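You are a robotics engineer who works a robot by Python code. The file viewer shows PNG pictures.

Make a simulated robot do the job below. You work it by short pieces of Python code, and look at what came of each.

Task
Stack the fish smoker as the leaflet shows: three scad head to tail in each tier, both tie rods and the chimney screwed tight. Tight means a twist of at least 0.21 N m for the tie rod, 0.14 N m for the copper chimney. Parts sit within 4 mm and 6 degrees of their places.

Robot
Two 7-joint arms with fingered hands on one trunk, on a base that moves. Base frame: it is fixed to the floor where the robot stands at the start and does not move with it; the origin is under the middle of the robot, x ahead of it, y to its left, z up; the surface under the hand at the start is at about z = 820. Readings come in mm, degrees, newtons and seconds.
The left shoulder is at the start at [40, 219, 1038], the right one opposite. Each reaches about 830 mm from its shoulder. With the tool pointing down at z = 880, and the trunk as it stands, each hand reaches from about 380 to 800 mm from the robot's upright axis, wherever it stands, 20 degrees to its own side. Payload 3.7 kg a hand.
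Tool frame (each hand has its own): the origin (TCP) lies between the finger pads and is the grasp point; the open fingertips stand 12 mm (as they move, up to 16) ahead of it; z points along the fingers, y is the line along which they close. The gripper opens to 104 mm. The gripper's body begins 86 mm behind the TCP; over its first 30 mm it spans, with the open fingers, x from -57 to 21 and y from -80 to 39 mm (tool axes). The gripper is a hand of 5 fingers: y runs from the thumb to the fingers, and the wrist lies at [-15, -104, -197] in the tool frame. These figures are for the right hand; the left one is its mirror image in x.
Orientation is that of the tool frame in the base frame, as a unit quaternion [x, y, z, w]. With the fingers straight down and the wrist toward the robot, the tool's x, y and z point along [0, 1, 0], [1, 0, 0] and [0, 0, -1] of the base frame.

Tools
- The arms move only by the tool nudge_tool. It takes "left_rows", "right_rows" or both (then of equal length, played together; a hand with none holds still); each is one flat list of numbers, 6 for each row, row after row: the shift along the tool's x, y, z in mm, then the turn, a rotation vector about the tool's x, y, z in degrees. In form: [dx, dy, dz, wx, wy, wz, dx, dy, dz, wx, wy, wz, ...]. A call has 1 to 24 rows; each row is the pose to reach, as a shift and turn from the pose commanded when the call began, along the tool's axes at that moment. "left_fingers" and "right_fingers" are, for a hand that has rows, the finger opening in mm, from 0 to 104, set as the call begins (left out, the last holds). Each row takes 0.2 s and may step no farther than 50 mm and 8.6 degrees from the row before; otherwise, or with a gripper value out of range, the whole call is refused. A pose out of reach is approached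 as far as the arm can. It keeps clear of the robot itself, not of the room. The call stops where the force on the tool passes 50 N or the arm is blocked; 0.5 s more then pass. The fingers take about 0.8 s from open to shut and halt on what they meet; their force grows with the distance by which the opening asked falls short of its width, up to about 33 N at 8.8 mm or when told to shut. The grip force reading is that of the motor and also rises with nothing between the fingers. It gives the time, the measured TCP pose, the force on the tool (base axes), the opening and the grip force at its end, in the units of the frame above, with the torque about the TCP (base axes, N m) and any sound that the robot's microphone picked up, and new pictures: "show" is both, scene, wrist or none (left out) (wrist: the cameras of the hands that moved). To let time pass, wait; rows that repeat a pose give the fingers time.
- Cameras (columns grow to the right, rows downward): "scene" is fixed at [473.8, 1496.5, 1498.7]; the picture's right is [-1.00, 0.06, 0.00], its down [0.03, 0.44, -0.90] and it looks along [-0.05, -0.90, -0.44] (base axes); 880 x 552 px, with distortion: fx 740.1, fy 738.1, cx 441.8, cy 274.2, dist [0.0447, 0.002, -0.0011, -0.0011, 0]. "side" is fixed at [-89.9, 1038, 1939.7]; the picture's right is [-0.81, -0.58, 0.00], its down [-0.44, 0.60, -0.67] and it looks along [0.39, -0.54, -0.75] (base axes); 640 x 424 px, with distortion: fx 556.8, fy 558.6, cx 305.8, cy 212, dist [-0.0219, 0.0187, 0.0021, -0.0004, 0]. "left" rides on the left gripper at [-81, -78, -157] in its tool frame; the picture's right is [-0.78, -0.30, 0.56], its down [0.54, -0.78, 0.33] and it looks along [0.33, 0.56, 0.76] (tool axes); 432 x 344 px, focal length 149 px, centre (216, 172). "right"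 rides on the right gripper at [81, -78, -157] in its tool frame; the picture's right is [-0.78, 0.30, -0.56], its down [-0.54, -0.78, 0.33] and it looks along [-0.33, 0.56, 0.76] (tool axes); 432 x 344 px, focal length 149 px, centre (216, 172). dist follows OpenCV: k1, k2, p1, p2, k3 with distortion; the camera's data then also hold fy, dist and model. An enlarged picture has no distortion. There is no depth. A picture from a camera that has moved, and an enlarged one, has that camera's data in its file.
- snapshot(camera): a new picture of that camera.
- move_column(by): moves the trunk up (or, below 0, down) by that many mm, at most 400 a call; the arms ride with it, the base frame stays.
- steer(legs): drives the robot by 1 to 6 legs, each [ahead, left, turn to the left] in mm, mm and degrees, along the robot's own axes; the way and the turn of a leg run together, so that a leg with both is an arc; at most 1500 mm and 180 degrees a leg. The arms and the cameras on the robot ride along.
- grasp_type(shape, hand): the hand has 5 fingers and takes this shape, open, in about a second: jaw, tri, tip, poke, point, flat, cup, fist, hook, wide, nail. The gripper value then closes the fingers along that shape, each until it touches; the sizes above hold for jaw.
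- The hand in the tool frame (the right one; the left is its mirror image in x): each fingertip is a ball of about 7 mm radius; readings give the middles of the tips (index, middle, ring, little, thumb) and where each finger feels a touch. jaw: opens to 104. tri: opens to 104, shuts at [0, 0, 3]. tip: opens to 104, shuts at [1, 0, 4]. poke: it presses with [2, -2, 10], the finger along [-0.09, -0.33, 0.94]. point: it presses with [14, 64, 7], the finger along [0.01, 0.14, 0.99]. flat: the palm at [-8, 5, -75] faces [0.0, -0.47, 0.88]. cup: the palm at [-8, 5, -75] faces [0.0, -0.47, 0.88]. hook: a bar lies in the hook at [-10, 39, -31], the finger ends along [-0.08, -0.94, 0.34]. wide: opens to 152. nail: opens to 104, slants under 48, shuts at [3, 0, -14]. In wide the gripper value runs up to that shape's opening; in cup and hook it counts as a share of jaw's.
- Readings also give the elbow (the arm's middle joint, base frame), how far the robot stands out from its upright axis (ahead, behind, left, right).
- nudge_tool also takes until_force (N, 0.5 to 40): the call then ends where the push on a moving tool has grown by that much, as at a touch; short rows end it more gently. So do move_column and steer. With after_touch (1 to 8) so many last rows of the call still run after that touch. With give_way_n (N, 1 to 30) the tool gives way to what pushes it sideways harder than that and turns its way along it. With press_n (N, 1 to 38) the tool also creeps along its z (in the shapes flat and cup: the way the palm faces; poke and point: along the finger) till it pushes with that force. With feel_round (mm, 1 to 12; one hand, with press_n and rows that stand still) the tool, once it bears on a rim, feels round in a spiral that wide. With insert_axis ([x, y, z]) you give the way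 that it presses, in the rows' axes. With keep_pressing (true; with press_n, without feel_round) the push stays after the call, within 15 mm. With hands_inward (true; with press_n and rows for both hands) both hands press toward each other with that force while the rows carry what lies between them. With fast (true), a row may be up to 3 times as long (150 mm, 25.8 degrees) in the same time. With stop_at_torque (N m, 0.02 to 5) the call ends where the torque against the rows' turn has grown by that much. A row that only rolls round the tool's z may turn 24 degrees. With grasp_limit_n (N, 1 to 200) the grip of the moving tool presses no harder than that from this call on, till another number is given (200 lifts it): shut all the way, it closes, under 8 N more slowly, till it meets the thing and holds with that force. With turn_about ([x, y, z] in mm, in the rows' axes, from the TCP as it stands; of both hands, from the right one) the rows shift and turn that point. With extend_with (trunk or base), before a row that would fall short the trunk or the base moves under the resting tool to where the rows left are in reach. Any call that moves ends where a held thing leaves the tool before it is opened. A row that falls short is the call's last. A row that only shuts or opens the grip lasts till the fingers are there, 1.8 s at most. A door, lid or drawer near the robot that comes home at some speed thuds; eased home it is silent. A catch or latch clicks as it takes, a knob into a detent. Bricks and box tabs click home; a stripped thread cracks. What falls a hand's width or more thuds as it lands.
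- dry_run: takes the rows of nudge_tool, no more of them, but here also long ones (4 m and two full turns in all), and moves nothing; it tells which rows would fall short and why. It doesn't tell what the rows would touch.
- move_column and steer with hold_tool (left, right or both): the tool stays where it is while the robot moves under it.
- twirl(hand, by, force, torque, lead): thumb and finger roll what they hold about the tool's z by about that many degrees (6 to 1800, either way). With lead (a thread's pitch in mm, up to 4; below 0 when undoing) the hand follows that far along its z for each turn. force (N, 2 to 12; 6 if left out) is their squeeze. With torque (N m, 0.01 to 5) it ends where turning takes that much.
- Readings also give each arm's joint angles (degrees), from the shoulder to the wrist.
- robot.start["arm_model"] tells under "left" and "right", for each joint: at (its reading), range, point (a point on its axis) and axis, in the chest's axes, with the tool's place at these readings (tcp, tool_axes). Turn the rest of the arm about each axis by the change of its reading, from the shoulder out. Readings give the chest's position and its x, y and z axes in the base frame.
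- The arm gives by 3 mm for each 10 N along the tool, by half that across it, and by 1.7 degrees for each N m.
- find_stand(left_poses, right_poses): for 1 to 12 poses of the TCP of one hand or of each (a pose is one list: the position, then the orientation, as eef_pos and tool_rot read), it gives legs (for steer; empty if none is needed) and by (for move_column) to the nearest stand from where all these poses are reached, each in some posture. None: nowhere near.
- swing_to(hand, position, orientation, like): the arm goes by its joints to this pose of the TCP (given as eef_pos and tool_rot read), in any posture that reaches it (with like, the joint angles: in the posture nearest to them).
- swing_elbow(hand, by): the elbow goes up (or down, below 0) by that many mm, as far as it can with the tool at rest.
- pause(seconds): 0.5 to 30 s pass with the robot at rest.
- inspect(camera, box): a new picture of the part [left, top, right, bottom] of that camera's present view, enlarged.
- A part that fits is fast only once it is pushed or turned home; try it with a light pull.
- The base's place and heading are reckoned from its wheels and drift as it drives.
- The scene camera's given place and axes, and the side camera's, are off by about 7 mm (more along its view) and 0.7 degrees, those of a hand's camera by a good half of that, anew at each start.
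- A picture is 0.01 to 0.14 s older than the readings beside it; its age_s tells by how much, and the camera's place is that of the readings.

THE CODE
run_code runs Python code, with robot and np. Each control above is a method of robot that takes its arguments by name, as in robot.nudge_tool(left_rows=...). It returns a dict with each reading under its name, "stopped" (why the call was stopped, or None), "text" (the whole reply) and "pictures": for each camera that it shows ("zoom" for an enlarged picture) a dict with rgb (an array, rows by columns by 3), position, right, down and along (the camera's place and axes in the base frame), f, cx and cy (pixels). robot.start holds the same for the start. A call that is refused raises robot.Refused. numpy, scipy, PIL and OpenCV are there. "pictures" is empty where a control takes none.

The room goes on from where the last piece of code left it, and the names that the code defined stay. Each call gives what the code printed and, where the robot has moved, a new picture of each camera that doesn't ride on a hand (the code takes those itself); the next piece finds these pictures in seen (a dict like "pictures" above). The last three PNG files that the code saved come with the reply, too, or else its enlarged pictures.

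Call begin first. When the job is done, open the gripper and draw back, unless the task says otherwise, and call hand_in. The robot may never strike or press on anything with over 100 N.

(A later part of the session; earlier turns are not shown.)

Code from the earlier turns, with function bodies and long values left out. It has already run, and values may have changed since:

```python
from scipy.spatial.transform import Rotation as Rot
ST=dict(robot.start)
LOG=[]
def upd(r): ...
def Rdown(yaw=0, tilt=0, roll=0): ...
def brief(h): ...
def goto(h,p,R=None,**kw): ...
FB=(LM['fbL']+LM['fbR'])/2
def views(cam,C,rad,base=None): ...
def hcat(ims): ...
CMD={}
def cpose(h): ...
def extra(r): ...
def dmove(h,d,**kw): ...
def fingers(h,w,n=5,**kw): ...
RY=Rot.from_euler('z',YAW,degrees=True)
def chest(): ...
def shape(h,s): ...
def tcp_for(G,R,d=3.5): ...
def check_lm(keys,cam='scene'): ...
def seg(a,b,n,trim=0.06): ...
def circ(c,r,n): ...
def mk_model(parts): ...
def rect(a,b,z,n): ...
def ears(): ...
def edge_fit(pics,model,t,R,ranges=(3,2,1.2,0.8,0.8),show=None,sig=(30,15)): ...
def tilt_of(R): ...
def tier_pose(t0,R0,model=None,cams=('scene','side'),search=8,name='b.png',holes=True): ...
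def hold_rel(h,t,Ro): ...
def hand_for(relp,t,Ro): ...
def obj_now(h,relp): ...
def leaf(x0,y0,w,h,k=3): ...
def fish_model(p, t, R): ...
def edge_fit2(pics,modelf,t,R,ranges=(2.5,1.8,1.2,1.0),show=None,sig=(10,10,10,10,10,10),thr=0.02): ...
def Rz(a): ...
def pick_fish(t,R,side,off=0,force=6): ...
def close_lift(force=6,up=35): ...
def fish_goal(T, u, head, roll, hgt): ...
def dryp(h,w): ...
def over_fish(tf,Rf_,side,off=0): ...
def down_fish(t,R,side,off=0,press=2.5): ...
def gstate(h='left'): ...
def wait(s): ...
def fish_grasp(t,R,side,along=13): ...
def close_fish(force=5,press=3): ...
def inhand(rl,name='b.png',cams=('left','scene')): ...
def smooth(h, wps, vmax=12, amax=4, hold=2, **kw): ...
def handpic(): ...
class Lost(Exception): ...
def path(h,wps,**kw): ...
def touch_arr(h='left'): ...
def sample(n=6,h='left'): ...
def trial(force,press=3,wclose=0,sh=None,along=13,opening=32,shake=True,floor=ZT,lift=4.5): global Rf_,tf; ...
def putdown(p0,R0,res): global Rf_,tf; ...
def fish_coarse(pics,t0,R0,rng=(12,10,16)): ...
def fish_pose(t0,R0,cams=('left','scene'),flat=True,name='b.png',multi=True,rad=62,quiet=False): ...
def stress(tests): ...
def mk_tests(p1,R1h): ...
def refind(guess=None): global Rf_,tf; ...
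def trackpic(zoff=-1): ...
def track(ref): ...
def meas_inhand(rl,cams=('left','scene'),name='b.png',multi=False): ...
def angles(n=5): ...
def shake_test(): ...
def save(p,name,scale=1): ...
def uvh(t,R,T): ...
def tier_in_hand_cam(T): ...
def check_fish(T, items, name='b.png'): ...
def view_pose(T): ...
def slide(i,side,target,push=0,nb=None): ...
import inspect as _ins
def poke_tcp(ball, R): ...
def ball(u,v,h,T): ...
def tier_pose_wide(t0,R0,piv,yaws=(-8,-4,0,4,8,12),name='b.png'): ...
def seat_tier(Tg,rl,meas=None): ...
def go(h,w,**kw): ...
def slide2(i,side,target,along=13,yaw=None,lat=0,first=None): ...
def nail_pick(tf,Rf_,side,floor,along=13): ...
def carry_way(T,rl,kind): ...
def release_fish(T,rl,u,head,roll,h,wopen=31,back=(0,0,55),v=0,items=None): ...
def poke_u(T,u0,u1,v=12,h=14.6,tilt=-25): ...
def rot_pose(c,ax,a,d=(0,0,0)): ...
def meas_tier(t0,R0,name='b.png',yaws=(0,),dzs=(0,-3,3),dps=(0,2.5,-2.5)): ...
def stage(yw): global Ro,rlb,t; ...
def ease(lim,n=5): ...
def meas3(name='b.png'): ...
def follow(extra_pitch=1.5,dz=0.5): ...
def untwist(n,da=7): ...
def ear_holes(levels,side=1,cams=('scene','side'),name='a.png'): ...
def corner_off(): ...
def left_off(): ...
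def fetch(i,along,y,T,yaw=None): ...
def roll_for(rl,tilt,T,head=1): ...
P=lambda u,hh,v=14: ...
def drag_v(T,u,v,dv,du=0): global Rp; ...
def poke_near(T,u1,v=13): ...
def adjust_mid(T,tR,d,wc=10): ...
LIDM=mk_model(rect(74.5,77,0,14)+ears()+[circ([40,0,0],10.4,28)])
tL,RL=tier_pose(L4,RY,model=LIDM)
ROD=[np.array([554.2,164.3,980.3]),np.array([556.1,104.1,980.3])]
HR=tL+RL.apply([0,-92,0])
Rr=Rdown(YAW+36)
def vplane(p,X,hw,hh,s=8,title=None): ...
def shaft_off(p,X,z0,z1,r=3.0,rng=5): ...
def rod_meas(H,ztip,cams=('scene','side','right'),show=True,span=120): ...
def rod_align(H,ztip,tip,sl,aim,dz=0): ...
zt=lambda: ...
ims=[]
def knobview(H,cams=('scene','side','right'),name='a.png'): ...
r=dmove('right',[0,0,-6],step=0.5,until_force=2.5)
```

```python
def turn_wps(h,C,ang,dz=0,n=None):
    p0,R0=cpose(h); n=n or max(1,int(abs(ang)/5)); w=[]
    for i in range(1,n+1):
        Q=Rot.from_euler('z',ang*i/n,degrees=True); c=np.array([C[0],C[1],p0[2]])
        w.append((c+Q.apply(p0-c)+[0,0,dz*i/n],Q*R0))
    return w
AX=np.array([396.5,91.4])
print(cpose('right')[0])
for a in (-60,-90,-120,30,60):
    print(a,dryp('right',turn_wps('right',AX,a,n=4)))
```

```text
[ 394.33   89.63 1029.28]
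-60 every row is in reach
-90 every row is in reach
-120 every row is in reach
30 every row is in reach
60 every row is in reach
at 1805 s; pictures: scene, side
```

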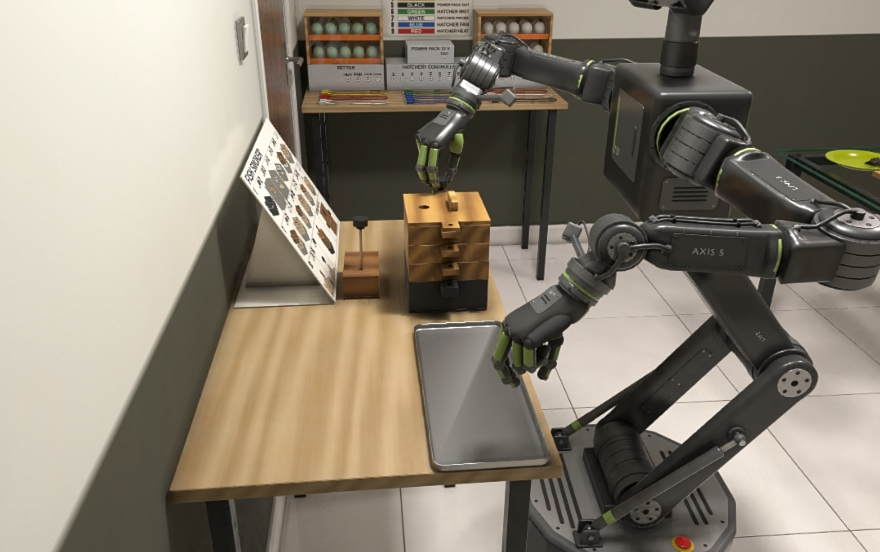

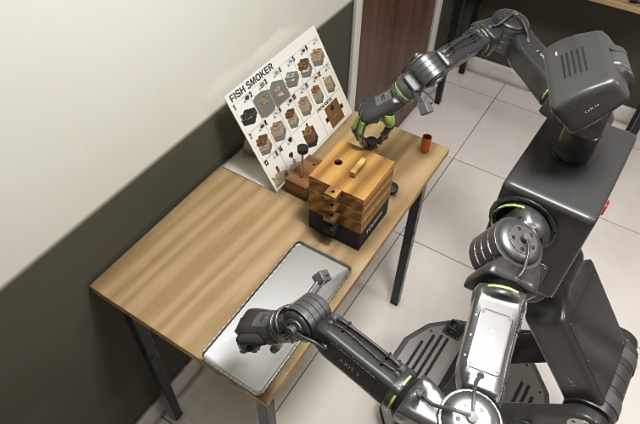

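```python
h='right'
for k in range(2):
    r=path(h,turn_wps(h,cpose(h)[0],-36,dz=-0.15),astep=6,hold=2,stop_at_torque=0.15); print(gstate(h))
    if r['stopped']: break
knobview(HR)
```

```text
right p=[ 393.93   89.73 1029.18] yaw=3.0 z=[0.025, -0.021, -0.999] F=[1.5, 3.4, -1.0] T=[0.01, -0.03, 0.02] w=22.8 gf=9.7 q=[103, 26, -92, 117, 64, -88, 88]
t=1806.5 w=22.8 gf=9.7 [9.3, 18.8, 4.3] [-1.3, -18.8, 1.6] ['right_touch: [[7.5, 13.7, 4.1], [-7.2, 14.7, 4.4], -, -, [-0.8, -12.6, 3.3]]']
right p=[ 394.33   89.73 1029.08] yaw=-33.1 z=[0.007, -0.033, -0.999] F=[-0.2, 4.8, 0.3] T=[0.01, 0.07, 0.01] w=23.0 gf=10.2 q=[112, 13, -102, 106, 78, -100, 122]
t=1808.4 w=23.0 gf=10.2 [8.4, 18.4, 4.0] [-0.2, -20.4, 2.9] ['right_touch: [[8.3, 13.8, 3.4], [-7.0, 13.6, 3.6], -, -, [0.2, -15.0, 2.8]]']
at 1808 s; pictures: scene, side, a.png
```

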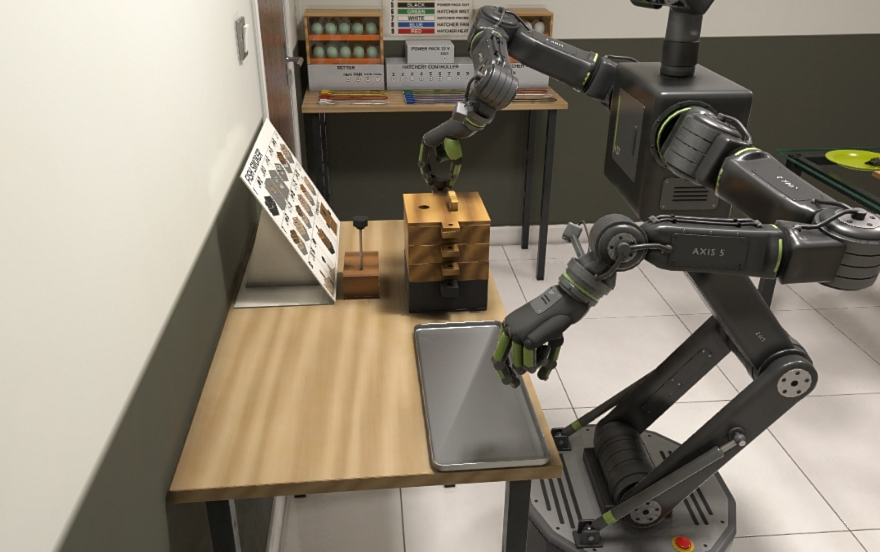

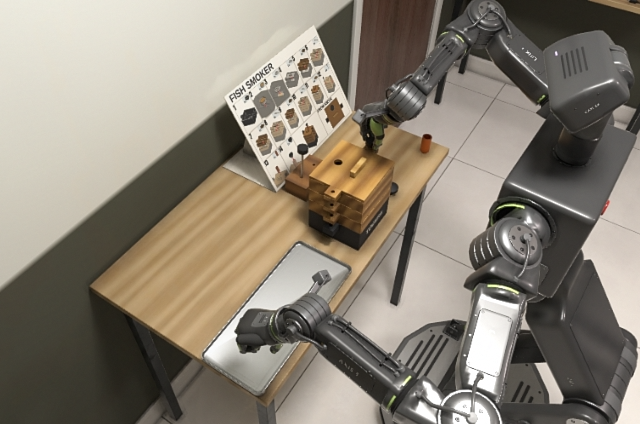

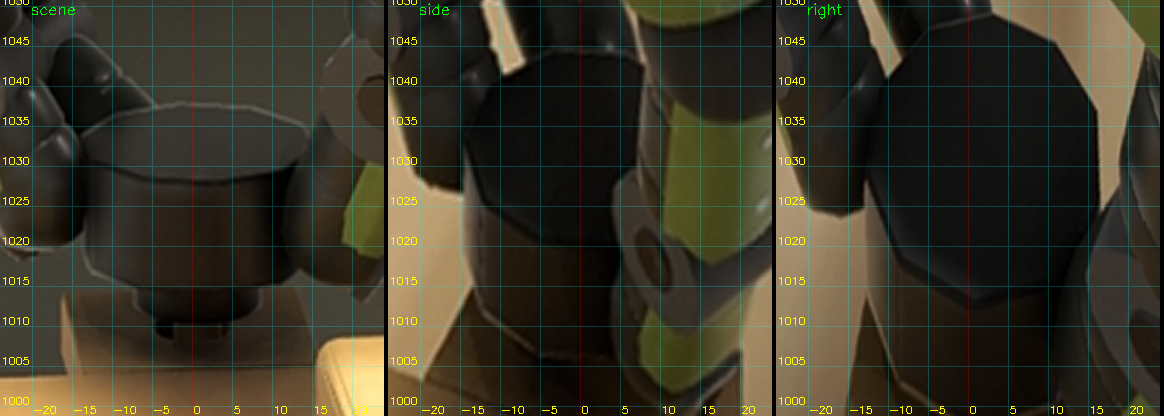

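```python
fingers(h,48,4)
goto(h,[395.0,90.6,1050],Rdown(-33),step=6,hold=1)
smooth(h,[([395.0,90.4,1050],Rdown(20))],vmax=8,amax=5)
shape(h,'tip'); fingers(h,44,4); print(gstate(h), ST[h+'_fingertips'])
knobview(HR)
```

```text
right p=[ 396.32   90.84 1049.58] yaw=-33.0 z=[-0.001, -0.003, -1.0] F=[0.1, -0.3, 0.8] T=[0.04, 0.0, -0.01] w=47.8 gf=0.0 q=[114, 14, -100, 105, 80, -100, 120]
right p=[ 395.92   90.74 1049.88] yaw=20.0 z=[-0.004, -0.002, -1.0] F=[0.0, -0.2, -0.1] T=[-0.02, 0.0, 0.0] w=47.8 gf=0.1 q=[110, 32, -96, 116, 73, -72, 69]
t=1818.8 w=42.7 gf=0.1 [-0.3, 28.8, 3.8] [0.5, -30.1, 3.2] [] [[-0.3, 28.8, 3.8], [-9.3, -3.4, -46.6], [-25.5, -6.6, -55.0], [-35.6, -8.0, -61.4], [0.5, -30.1, 3.2]]
at 1819 s; pictures: scene, side, a.png
```

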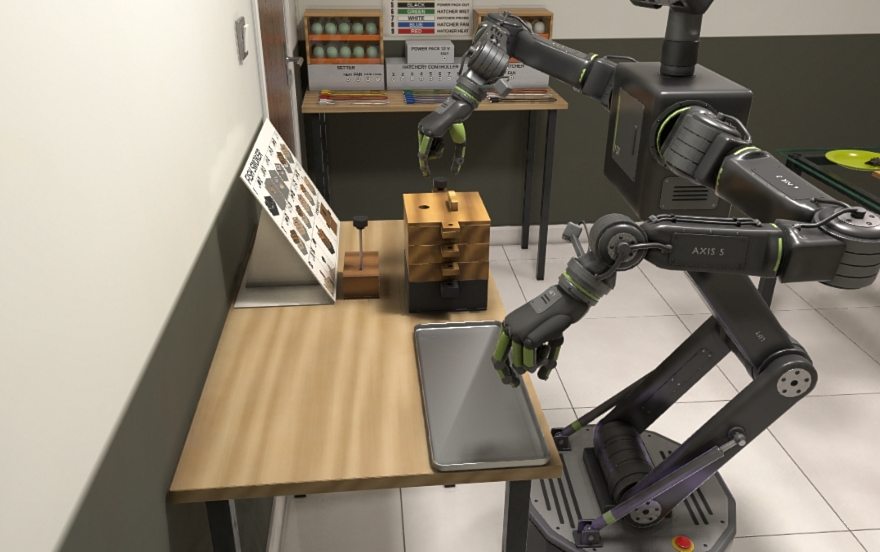

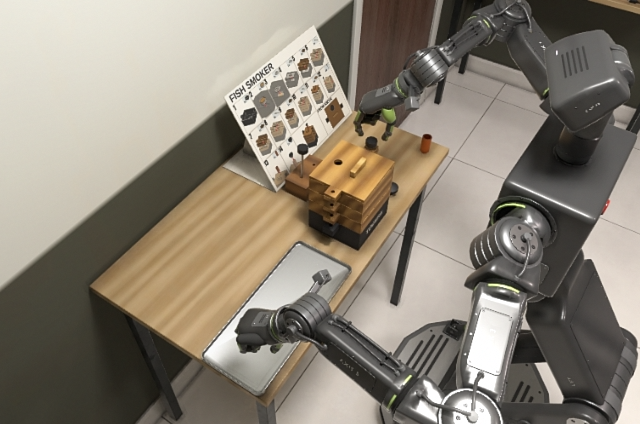

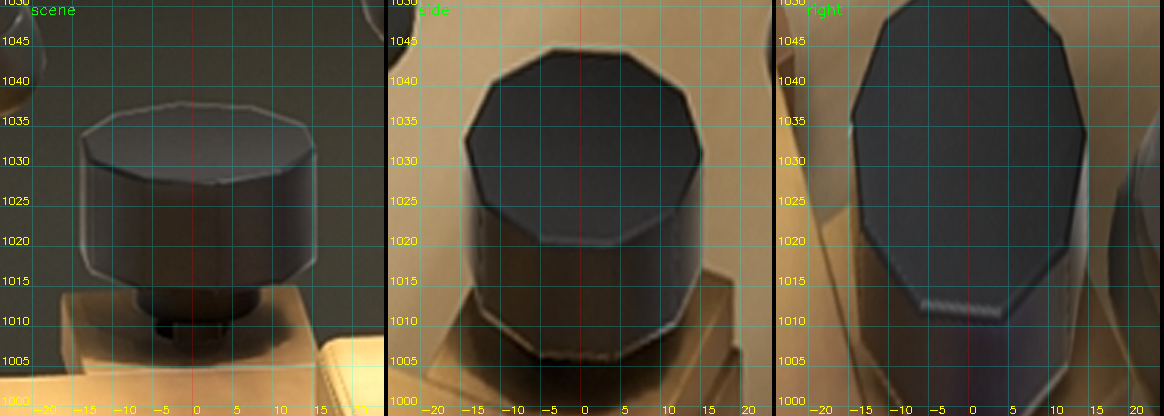

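```python
def twirl(h,by,**kw):
    r=upd(robot.twirl(hand=h,by=by,**kw)); LOG.append(r['text']); extra(r); CMD.pop(h,None); print(brief(h)); return r
goto(h,[395.3,90.4,1029.3],Rdown(20),step=4,until_force=3)
r=twirl(h,360,force=6,torque=0.1,lead=1.0)
knobview(HR)
```

```text
right p=[ 395.62   90.64 1027.98] yaw=20.0 z=[-0.004, -0.002, -1.0] F=[-0.2, -0.3, -0.4] T=[-0.03, -0.02, 0.0] w=42.7 gf=0.0 q=[108, 32, -98, 116, 70, -70, 71]
  > fingers rolled: 360.0
  > strokes: 9
right p=[ 396.63   89.64 1028.78] yaw=20.0 z=[-0.004, -0.002, -1.0] F=[0.3, -0.1, -0.5] T=[0.01, 0.0, -0.03] w=30.0 gf=0.0 q=[108, 32, -98, 116, 70, -70, 71]
at 1841 s; pictures: scene, side, a.png
```

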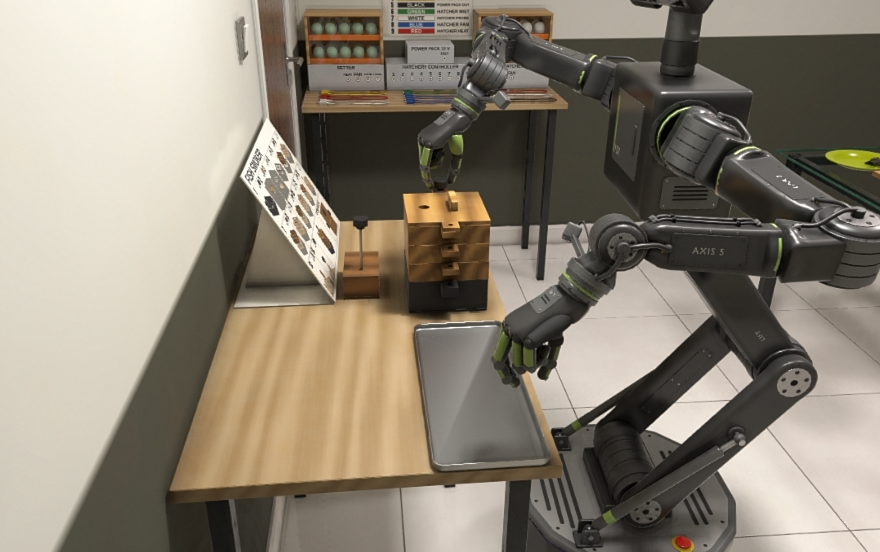

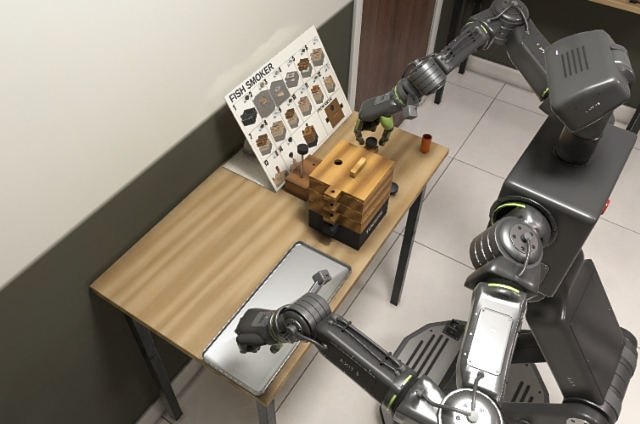

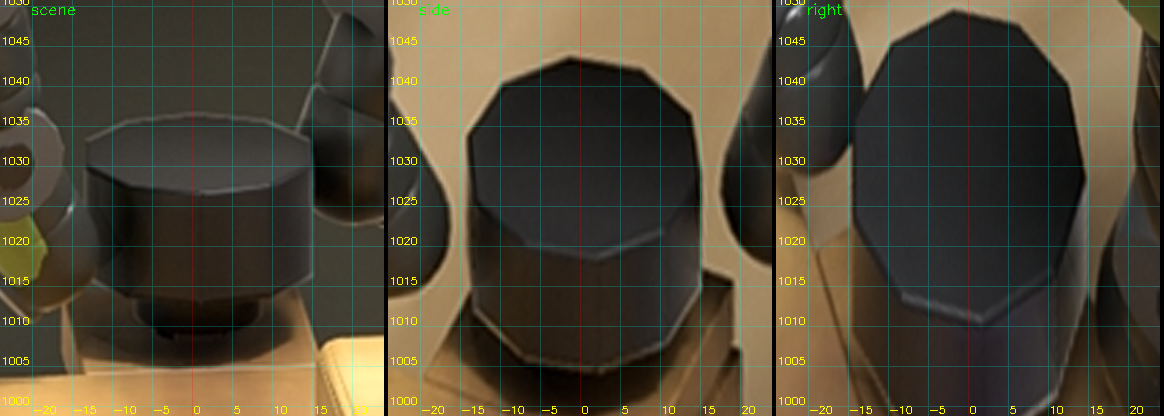

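```python
r=twirl(h,720,force=8,torque=0.1,lead=1.4)
print(r['text'])
knobview(HR)
```

```text
> fingers rolled: 702.0
  > strokes: 16
  > stopped: the twist at the wrist rose to the torque asked for
right p=[ 395.32   90.53 1026.18] yaw=20.0 z=[-0.004, -0.002, -1.0] F=[0.2, -0.6, 0.1] T=[0.0, 0.01, 0.0] w=34.4 gf=0.0 q=[108, 32, -98, 117, 69, -70, 71]
time_s: 1875.8
left_eef_pos: [303.5, 636.9, 931.0]
left_tool_rot: [0.643, 0.766, -0.001, -0.002]
left_wrist_force: [0.3, -0.2, -0.3]
left_mean force: [0.11, -0.2, -0.06]
left_wrist_torque: [-0.02, 0.01, 0.02]
left_gripper_width: 27.9
left_finger_force: 0.1
left_shape: tri
left_fingertips: [[-9.0, 21.0, 4.0], [9.2, 21.1, 4.1], [25.5, -6.4, -55.1], [36.4, -7.7, -62.1], [-0.2, -21.9, 3.0]]
left_joint angles: [113.2, 109.3, -113.0, 113.5, 71.4, -57.0, 18.9]
left_elbow: [-94.2, 641.2, 1122.4]
right_eef_pos: [396.5, 87.3, 1026.2]
right_tool_rot: [0.575, 0.818, -0.002, -0.001]
right_wrist_force: [0.2, -0.6, 0.1]
right_mean force: [-0.2, -0.98, 0.18]
right_wrist_torque: [0.0, 0.01, 0.0]
right_gripper_width: 34.4
right_finger_force: 0.0
right_shape: tip
right_fingertips: [[0.9, 25.3, 3.7], [-8.5, -2.5, -52.4], [-24.6, -6.6, -59.0], [-37.4, -6.7, -65.3], [-1.2, -23.9, 3.0]]
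right_joint angles: [108.0, 31.6, -98.3, 116.6, 69.4, -69.7, 71.4]
right_elbow: [249.7, -252.2, 1250.1]
trunk travel left (down, up): [-401.0, 71.0]
robot x, y, heading: [-61.2, 113.7, 0.1]
stands out: [504.0, 343.0, 587.0, 430.0]
chest position: [-57.0, 118.4, 1163.3]
chest axes: [[1.0, -0.0021, -0.001], [0.0021, 1.0, -0.0018], [0.001, 0.0017, 1.0]]
fingers rolled: 702.0
strokes: 16
stopped: the twist at the wrist rose to the torque asked for
at 1876 s; pictures: scene, side, a.png
```

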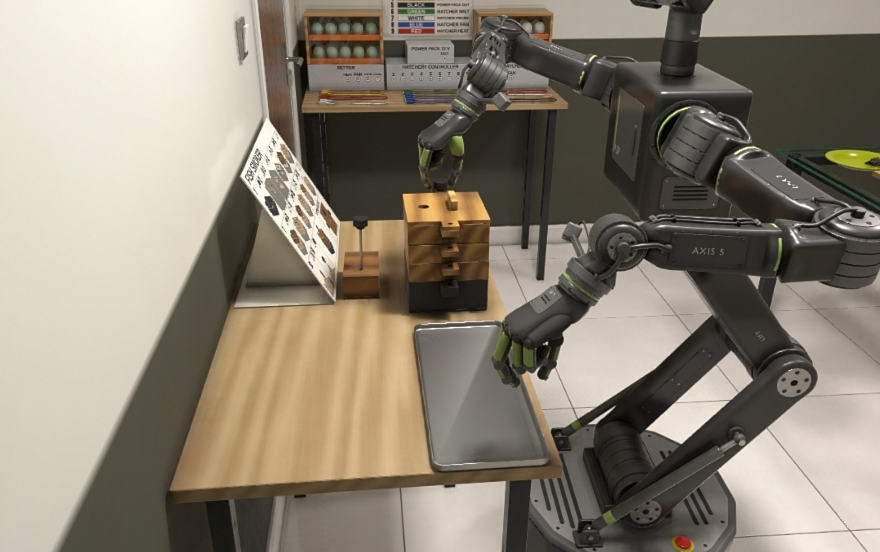

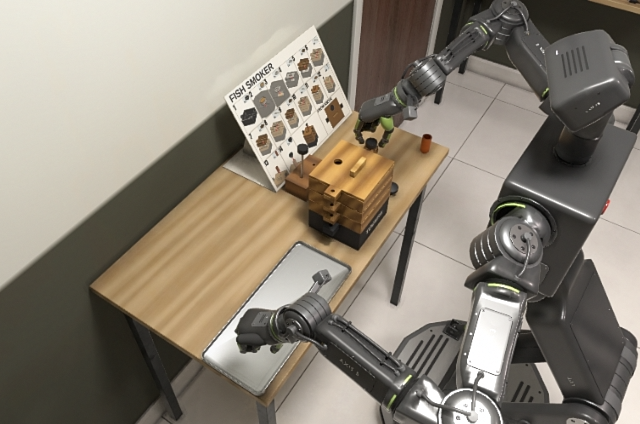

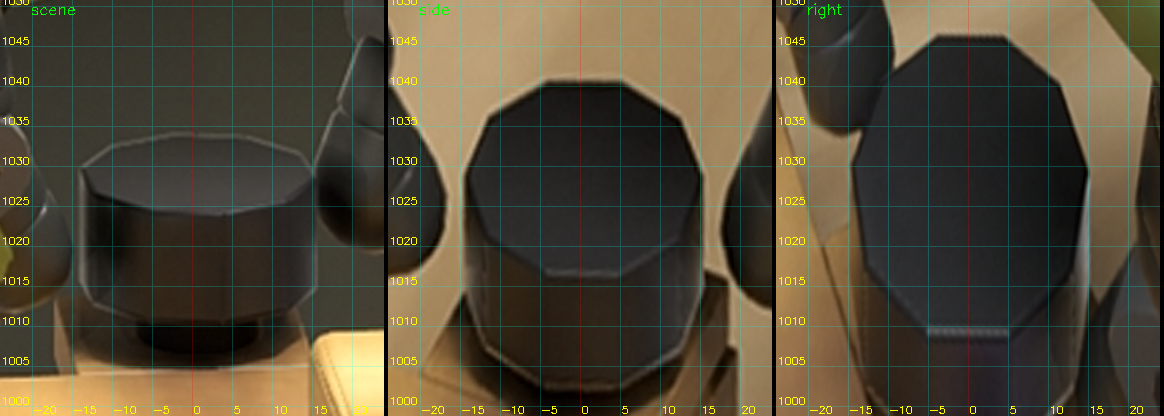

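```python
ps=[views(c,np.array([392,183,960.]),120)[1] for c in ('scene','side')]
save(ps[0]['rgb'],'a.png'); save(ps[1]['rgb'],'b.png')
```

```text
at 1876 s; pictures: a.png, b.png
```

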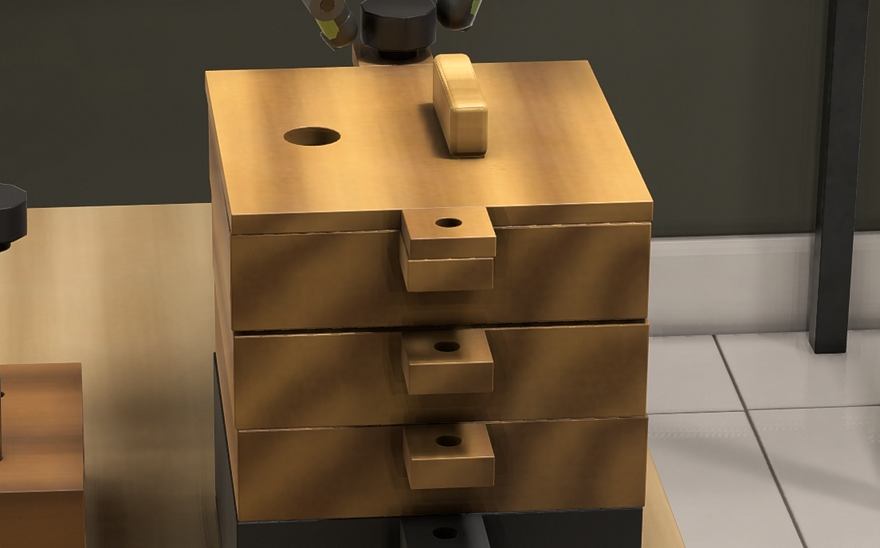

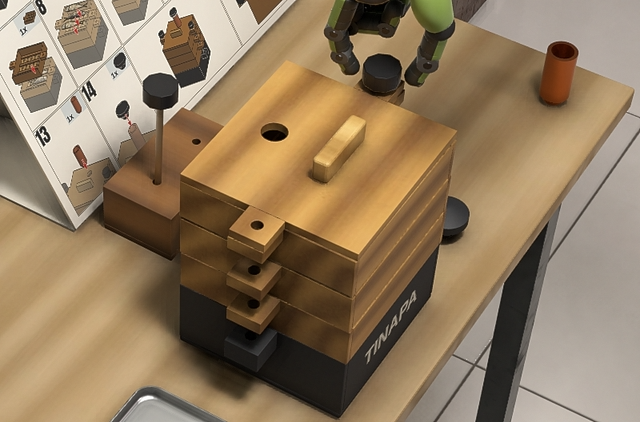

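```python
ear_holes([890.64,927.65,964.65,1001.65,1009.7],name=None)
r=twirl(h,-200,force=8,lead=-1.2)
ear_holes([890.64,927.65,964.65,1009.7],name=None)
print(corner_off())
ps=[views(c,np.array([392,183,960.]),120)[1] for c in ('scene','side')]
save(ps[0]['rgb'],'b.png'); knobview(HR)
```

```text
z 891  scene u 0.24 v -0.20 (0.84)  side u 0.22 v -0.18 (0.62)
z 928  scene u -0.63 v 0.03 (0.84)  side u -0.63 v -0.25 (0.83)
z 965  scene u 0.43 v -0.05 (0.84)  side u 0.32 v -0.15 (0.83)
z 1002  scene u 0.82 v 4.22 (0.15)  side u 1.61 v -2.53 (0.06)
z 1010  scene u -0.10 v -5.30 (0.79)  side u 1.11 v -2.40 (0.87)
  > fingers rolled: -200.0
  > strokes: 3
right p=[ 396.63   90.24 1027.48] yaw=39.6 z=[0.003, -0.004, -1.0] F=[0.2, 0.6, -0.9] T=[0.01, 0.0, -0.02] w=36.2 gf=0.0 q=[93, 36, -83, 114, 72, -69, 42]
z 891  scene u 0.20 v -0.26 (0.83)  side u 0.12 v -0.04 (0.61)
z 928  scene u -0.70 v -0.11 (0.83)  side u -0.75 v -0.14 (0.82)
z 965  scene u 0.32 v 0.03 (0.82)  side u 0.14 v -0.07 (0.78)
z 1010  scene u -0.32 v 0.05 (0.81)  side u -0.67 v -0.23 (0.86)
[ 0.   -0.91 -0.47 -0.19]
at 1900 s; pictures: scene, side, b.png, a.png
```

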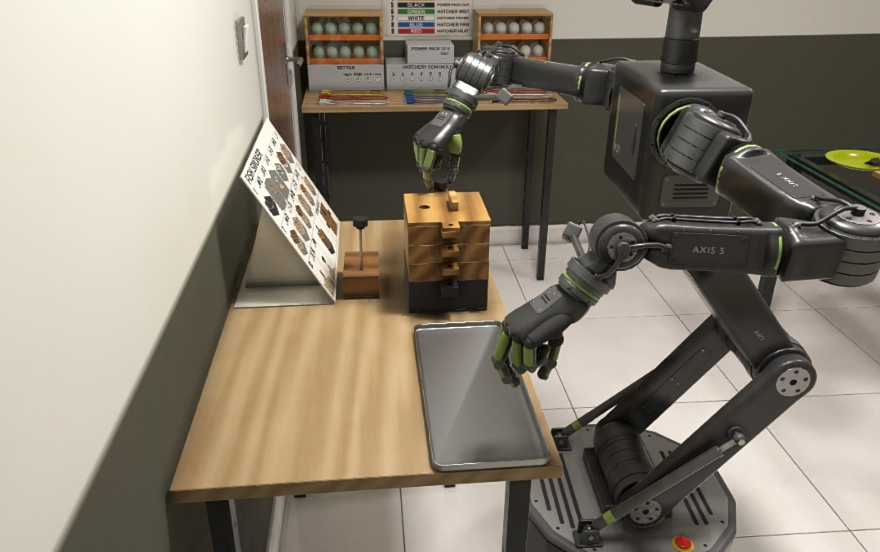

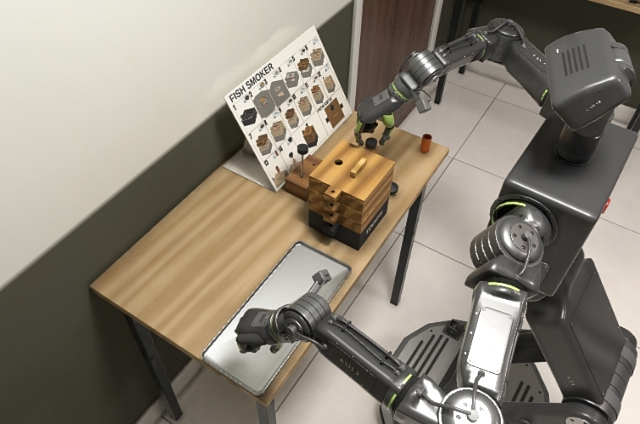

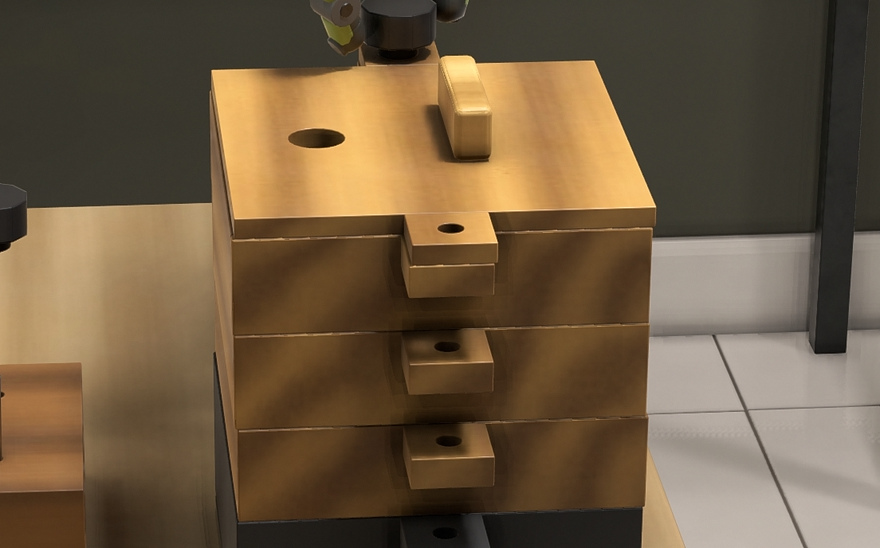

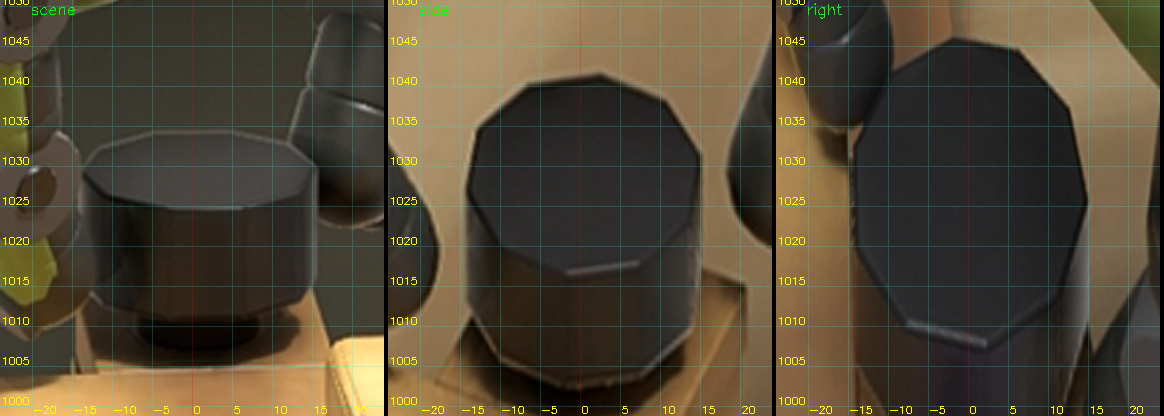

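```python
fingers(h,48,3)
dmove(h,[0,0,70],step=10,hold=1)
shape(h,'tri'); fingers(h,44,3)
t,R=tier_pose(tL,RL,model=LIDM); print('lid shift',RY.inv().apply(t-tL), 'vs FB', RY.inv().apply(t-FB))
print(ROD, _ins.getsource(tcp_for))
ims=[]
for c in ('scene','side'):
    p=views(c,np.array(ROD[0])+[0,0,-10],35)[1]; ims.append(vplane(p,np.array(ROD[0])+[0,0,-10],24,26,8,c))
save(hcat(ims),'a.png')
```

```text
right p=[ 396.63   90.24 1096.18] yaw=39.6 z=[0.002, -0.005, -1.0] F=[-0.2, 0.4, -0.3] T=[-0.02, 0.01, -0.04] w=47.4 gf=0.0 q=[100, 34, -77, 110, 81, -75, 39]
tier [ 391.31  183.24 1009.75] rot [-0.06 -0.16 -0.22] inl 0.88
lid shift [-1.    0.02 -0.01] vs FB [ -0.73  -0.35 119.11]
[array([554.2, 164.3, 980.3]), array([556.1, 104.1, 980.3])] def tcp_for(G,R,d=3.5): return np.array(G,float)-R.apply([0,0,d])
at 1905 s; pictures: scene, side, b.png, a.png
```

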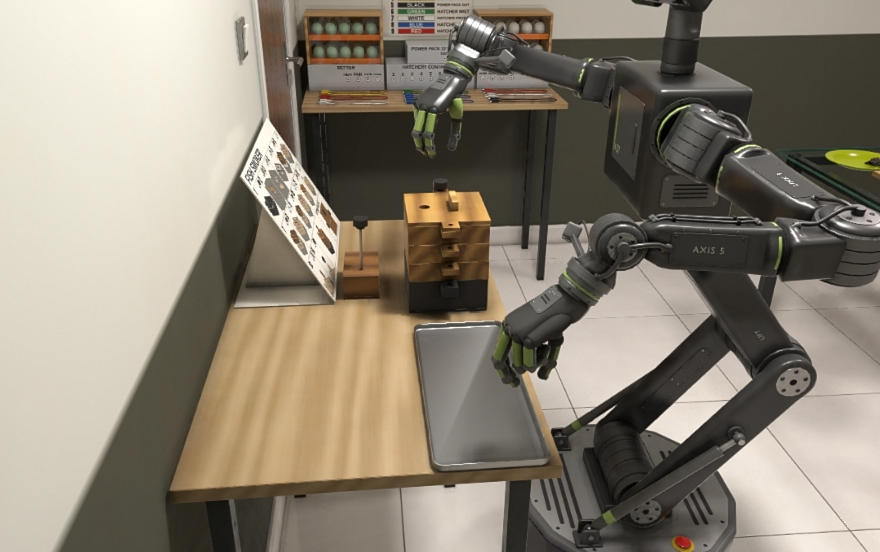

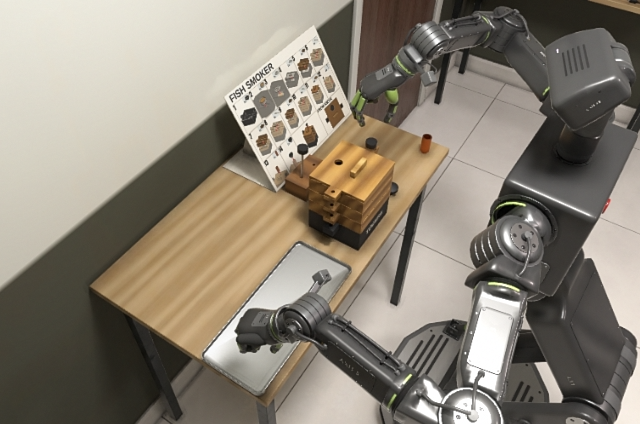

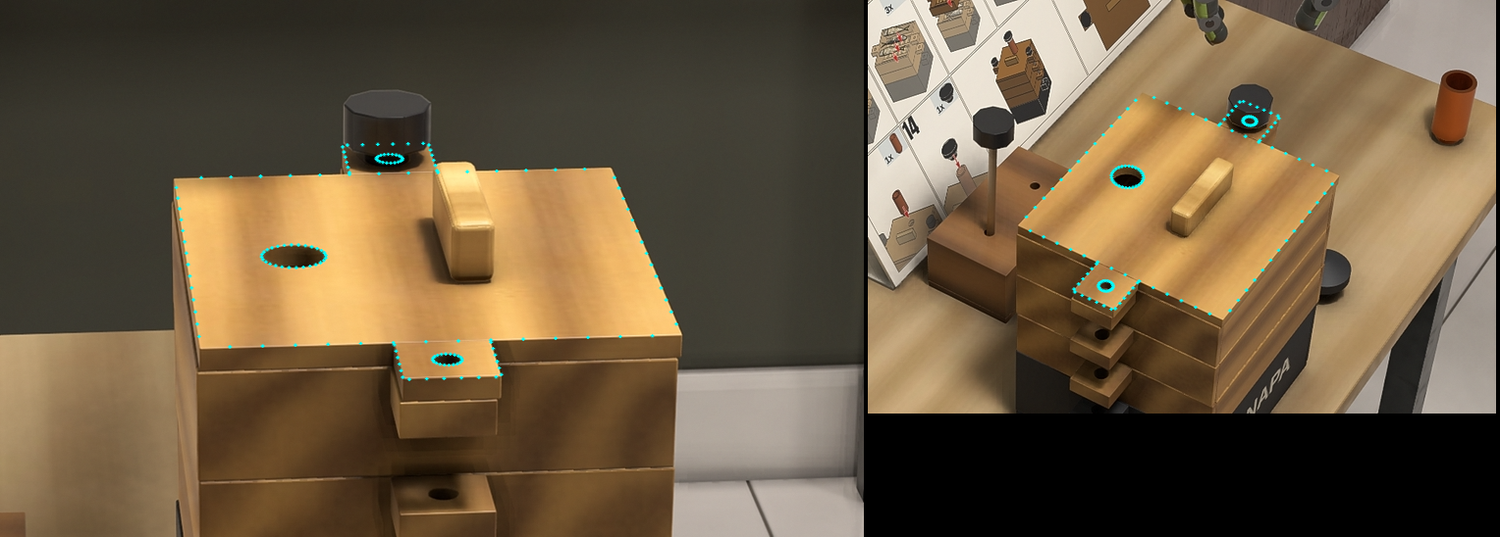

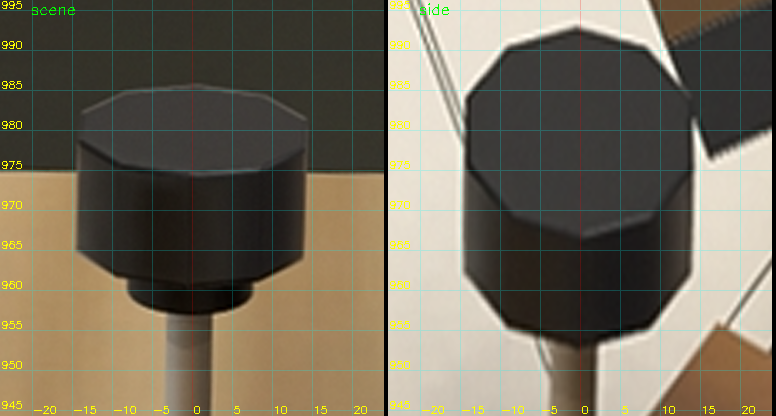

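```python
tL2,RL2=t,R
HL=tL2+RL2.apply([0,92,0]); print(HL)
G=ROD[0]+[0.8,-0.2,-7.2]; T0=tcp_for(G,Rr)
go(h,[([T0[0],T0[1],1090],Rr),(T0+[0,0,35],Rr)],vmax=14)
goto(h,T0+[0,0,14],Rr,step=4,until_force=3)
ims=[]
for c in ('scene','side','right'):
    p=views(c,np.array(ROD[0])+[0,0,0],45)[1]; ims.append(vplane(p,np.array(ROD[0])+[0,0,0],40,35,5,c))
save(hcat(ims),'a.png')
```

```text
[ 387.3   275.15 1009.65]
right p=[ 554.47  164.29 1012.98] yaw=38.8 z=[-0.003, -0.001, -1.0] F=[-0.4, 0.2, 0.0] T=[-0.01, 0.01, -0.02] w=43.6 gf=0.0 q=[91, 11, -82, 66, 77, -62, 18]
right p=[554.27 162.29 990.38] yaw=38.8 z=[-0.003, -0.001, -1.0] F=[0.7, -0.3, -0.6] T=[0.03, 0.04, -0.03] w=43.6 gf=0.1 q=[89, 11, -84, 66, 76, -59, 19]
at 1912 s; pictures: scene, side, a.png
```

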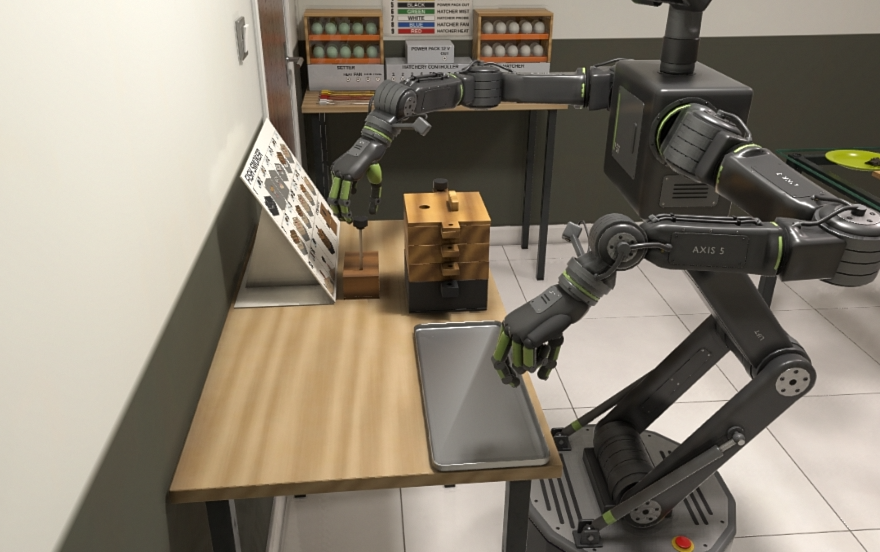

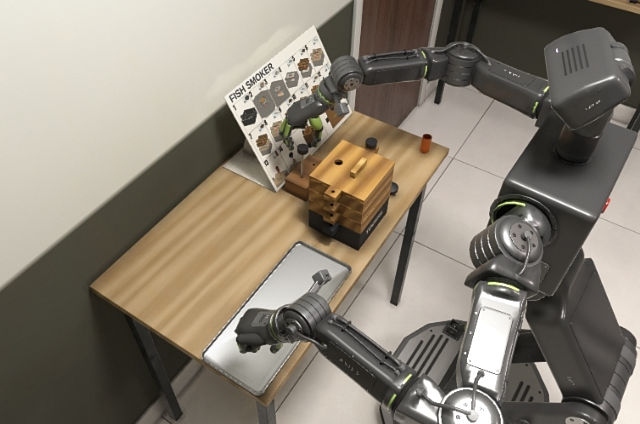

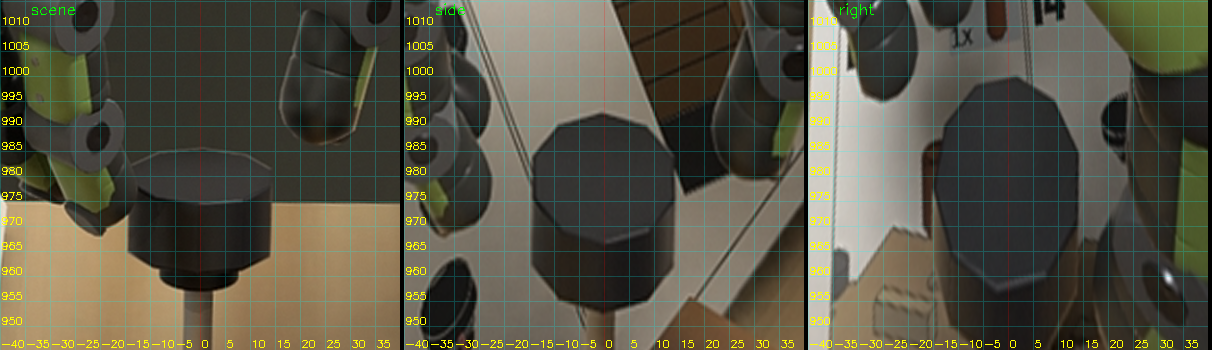

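```python
goto(h,T0+[-0.6,-0.3,0],Rr,step=4,until_force=3)
fingers(h,15,6,grasp_limit_n=10); print(gstate(h), brief(h))
r=dmove(h,[0,0,20],step=4,until_force=5); print(gstate(h))
if not r['stopped']:
    r=dmove(h,[0,0,42],step=5,until_force=5); print(gstate(h))
ims=[]
for c in ('scene','side'):
    X=np.array([ROD[0][0],ROD[0][1],960.]); p=views(c,X,110)[1]; ims.append(vplane(p,X,40,100,3,c))
save(hcat(ims),'a.png')
```

```text
right p=[554.57 164.19 976.08] yaw=38.9 z=[-0.003, -0.001, -1.0] F=[-0.3, 0.2, 0.4] T=[0.04, 0.02, 0.01] w=43.6 gf=0.1 q=[88, 11, -85, 66, 75, -58, 19]
t=1915.7 w=20.7 gf=10.1 [8.7, 16.8, 3.4] [0.2, -21.0, 2.5] ['right_touch: [[7.0, 12.3, 4.9], [-7.3, 12.6, 3.7], -, -, [0.4, -14.6, 2.7]]'] right p=[555.07 163.49 975.58] yaw=38.8 z=[-0.002, 0.001, -1.0] F=[0.7, 1.3, 0.3] T=[0.04, -0.02, -0.02] w=20.7 gf=10.1 q=[88, 11, -85, 66, 75, -58, 19]
right p=[554.67 163.29 995.88] yaw=38.8 z=[-0.002, 0.001, -1.0] F=[0.4, 0.2, -0.8] T=[0.07, 0.02, -0.02] w=20.7 gf=9.8 q=[89, 11, -83, 66, 76, -60, 18]
t=1917.1 w=20.7 gf=9.8 [8.7, 16.5, 4.8] [0.2, -21.0, 2.5] ['right_touch: [[6.8, 12.0, 4.7], [-6.6, 13.7, 3.3], -, -, [-0.5, -15.1, 2.7]]']
right p=[ 552.97  164.19 1036.68] yaw=38.8 z=[0.0, 0.0, -1.0] F=[1.1, -0.8, 0.1] T=[-0.01, 0.0, -0.03] w=20.6 gf=9.7 q=[93, 11, -81, 65, 78, -64, 17]
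t=1919.4 w=20.6 gf=9.7 [8.7, 16.5, 4.8] [0.2, -21.0, 2.5] ['right_touch: [[7.2, 12.0, 5.1], [-7.5, 13.6, 4.0], -, -, [0.3, -15.2, 3.9]]']
at 1919 s; pictures: scene, side, a.png
```

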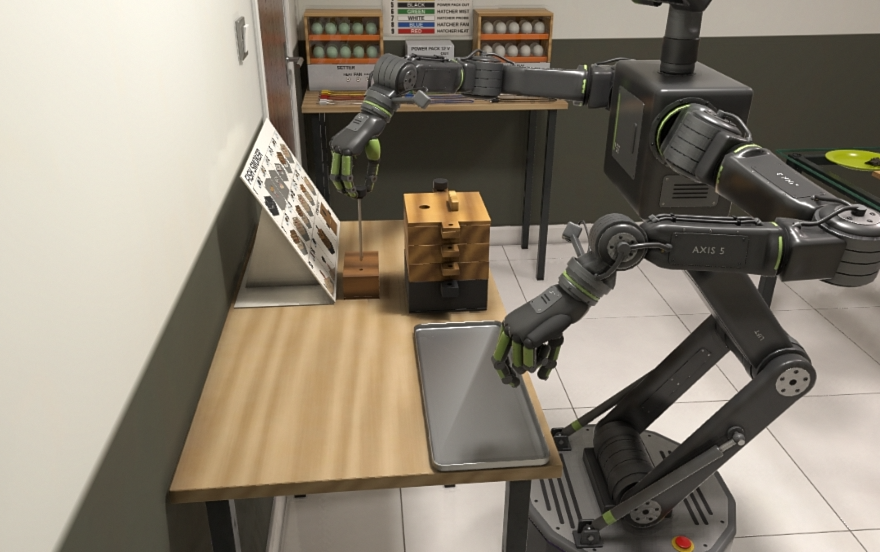

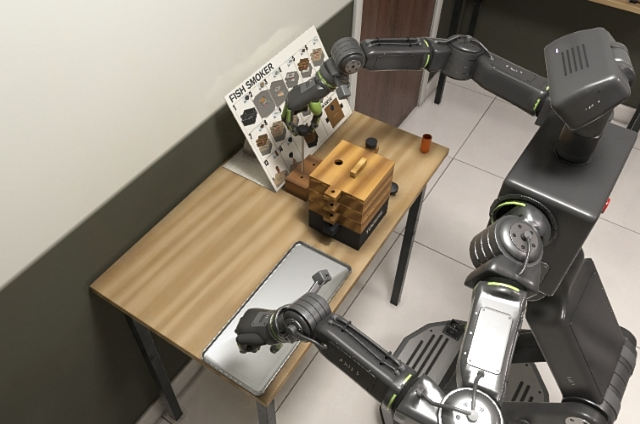

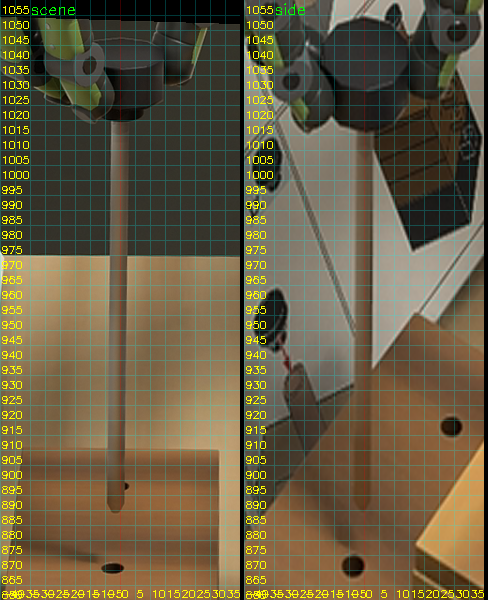

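```python
p0=cpose(h)[0]
w=[([p0[0]-10,p0[1]+10,1190],Rr),([HL[0]+40,HL[1],1190],Rr),([HL[0],HL[1],1185],Rr),([HL[0],HL[1],1166],Rr)]
print(dryp(h,w))
go(h,w,vmax=12); print(gstate(h),zt())
tip,sl=rod_meas(HL,zt())
```

```text
every row is in reach
right p=[ 387.38  273.91 1165.68] yaw=38.7 z=[0.006, -0.001, -1.0] F=[-0.3, -0.2, 0.0] T=[0.01, 0.04, 0.02] w=20.6 gf=10.1 q=[111, 1, -78, 83, 82, -78, 47]
t=1927.4 w=20.6 gf=10.1 [8.7, 16.5, 4.8] [-0.1, -19.4, 2.7] ['right_touch: [[6.6, 12.6, 5.7], [-6.4, 12.7, 4.5], -, -, [0.2, -14.5, 3.2]]'] 1016.6773057834102
scene hole [ 0.  -0.1] 0.8 low -2.90 high -1.40
side hole [-0.1  0.1] 0.86 low -2.10 high -1.10
right hole [ 0.1 -0.7] 0.86 low 0.40 high -0.00
tip off [ 3.13 -0.91] lean deg (top toward +x,+y) [-1.02  0.41] res [0.01 0.  ]
at 1927 s; pictures: scene, side, a.png
```

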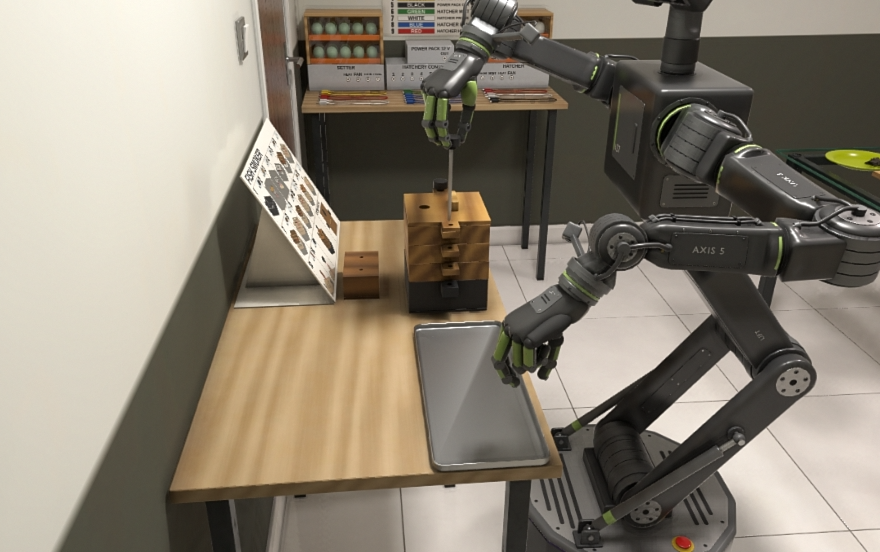

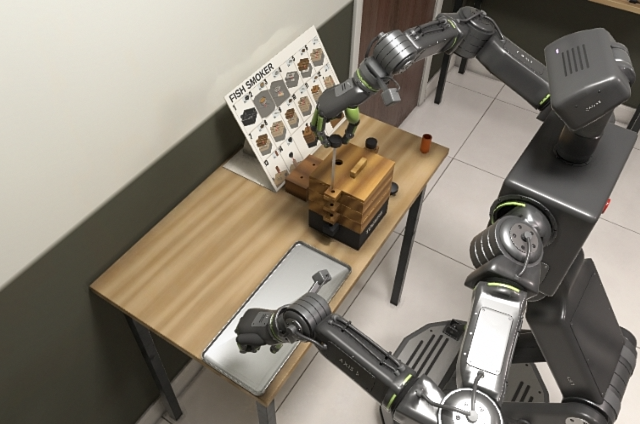

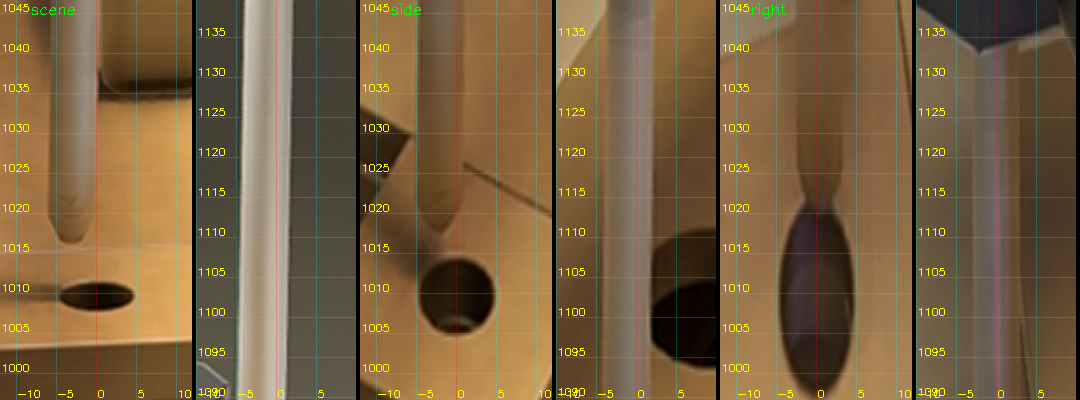

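```python
rod_align(HL,zt(),tip,sl*0.7,HL[:2]+[0.1,0.1],dz=-3); print(brief(h),zt())
tip,sl=rod_meas(HL,zt())
```

```text
right p=[ 385.78  275.   1162.78] yaw=38.7 z=[-0.008, 0.006, -1.0] F=[0.9, 0.1, -0.2] T=[0.02, 0.01, 0.03] w=20.6 gf=10.1 q=[110, 1, -78, 83, 83, -78, 47] 1013.7773057834102
scene hole [ 0.  -0.1] 0.8 low 0.20 high 0.50
side hole [-0.2  0.1] 0.72 low -0.40 high -0.30
right hole [ 0.3 -0.8] 0.71 low -1.10 high -1.00
tip off [-0.13  1.11] lean deg (top toward +x,+y) [-0.15 -0.01] res [0. 0.]
at 1929 s; pictures: scene, side, a.png
```

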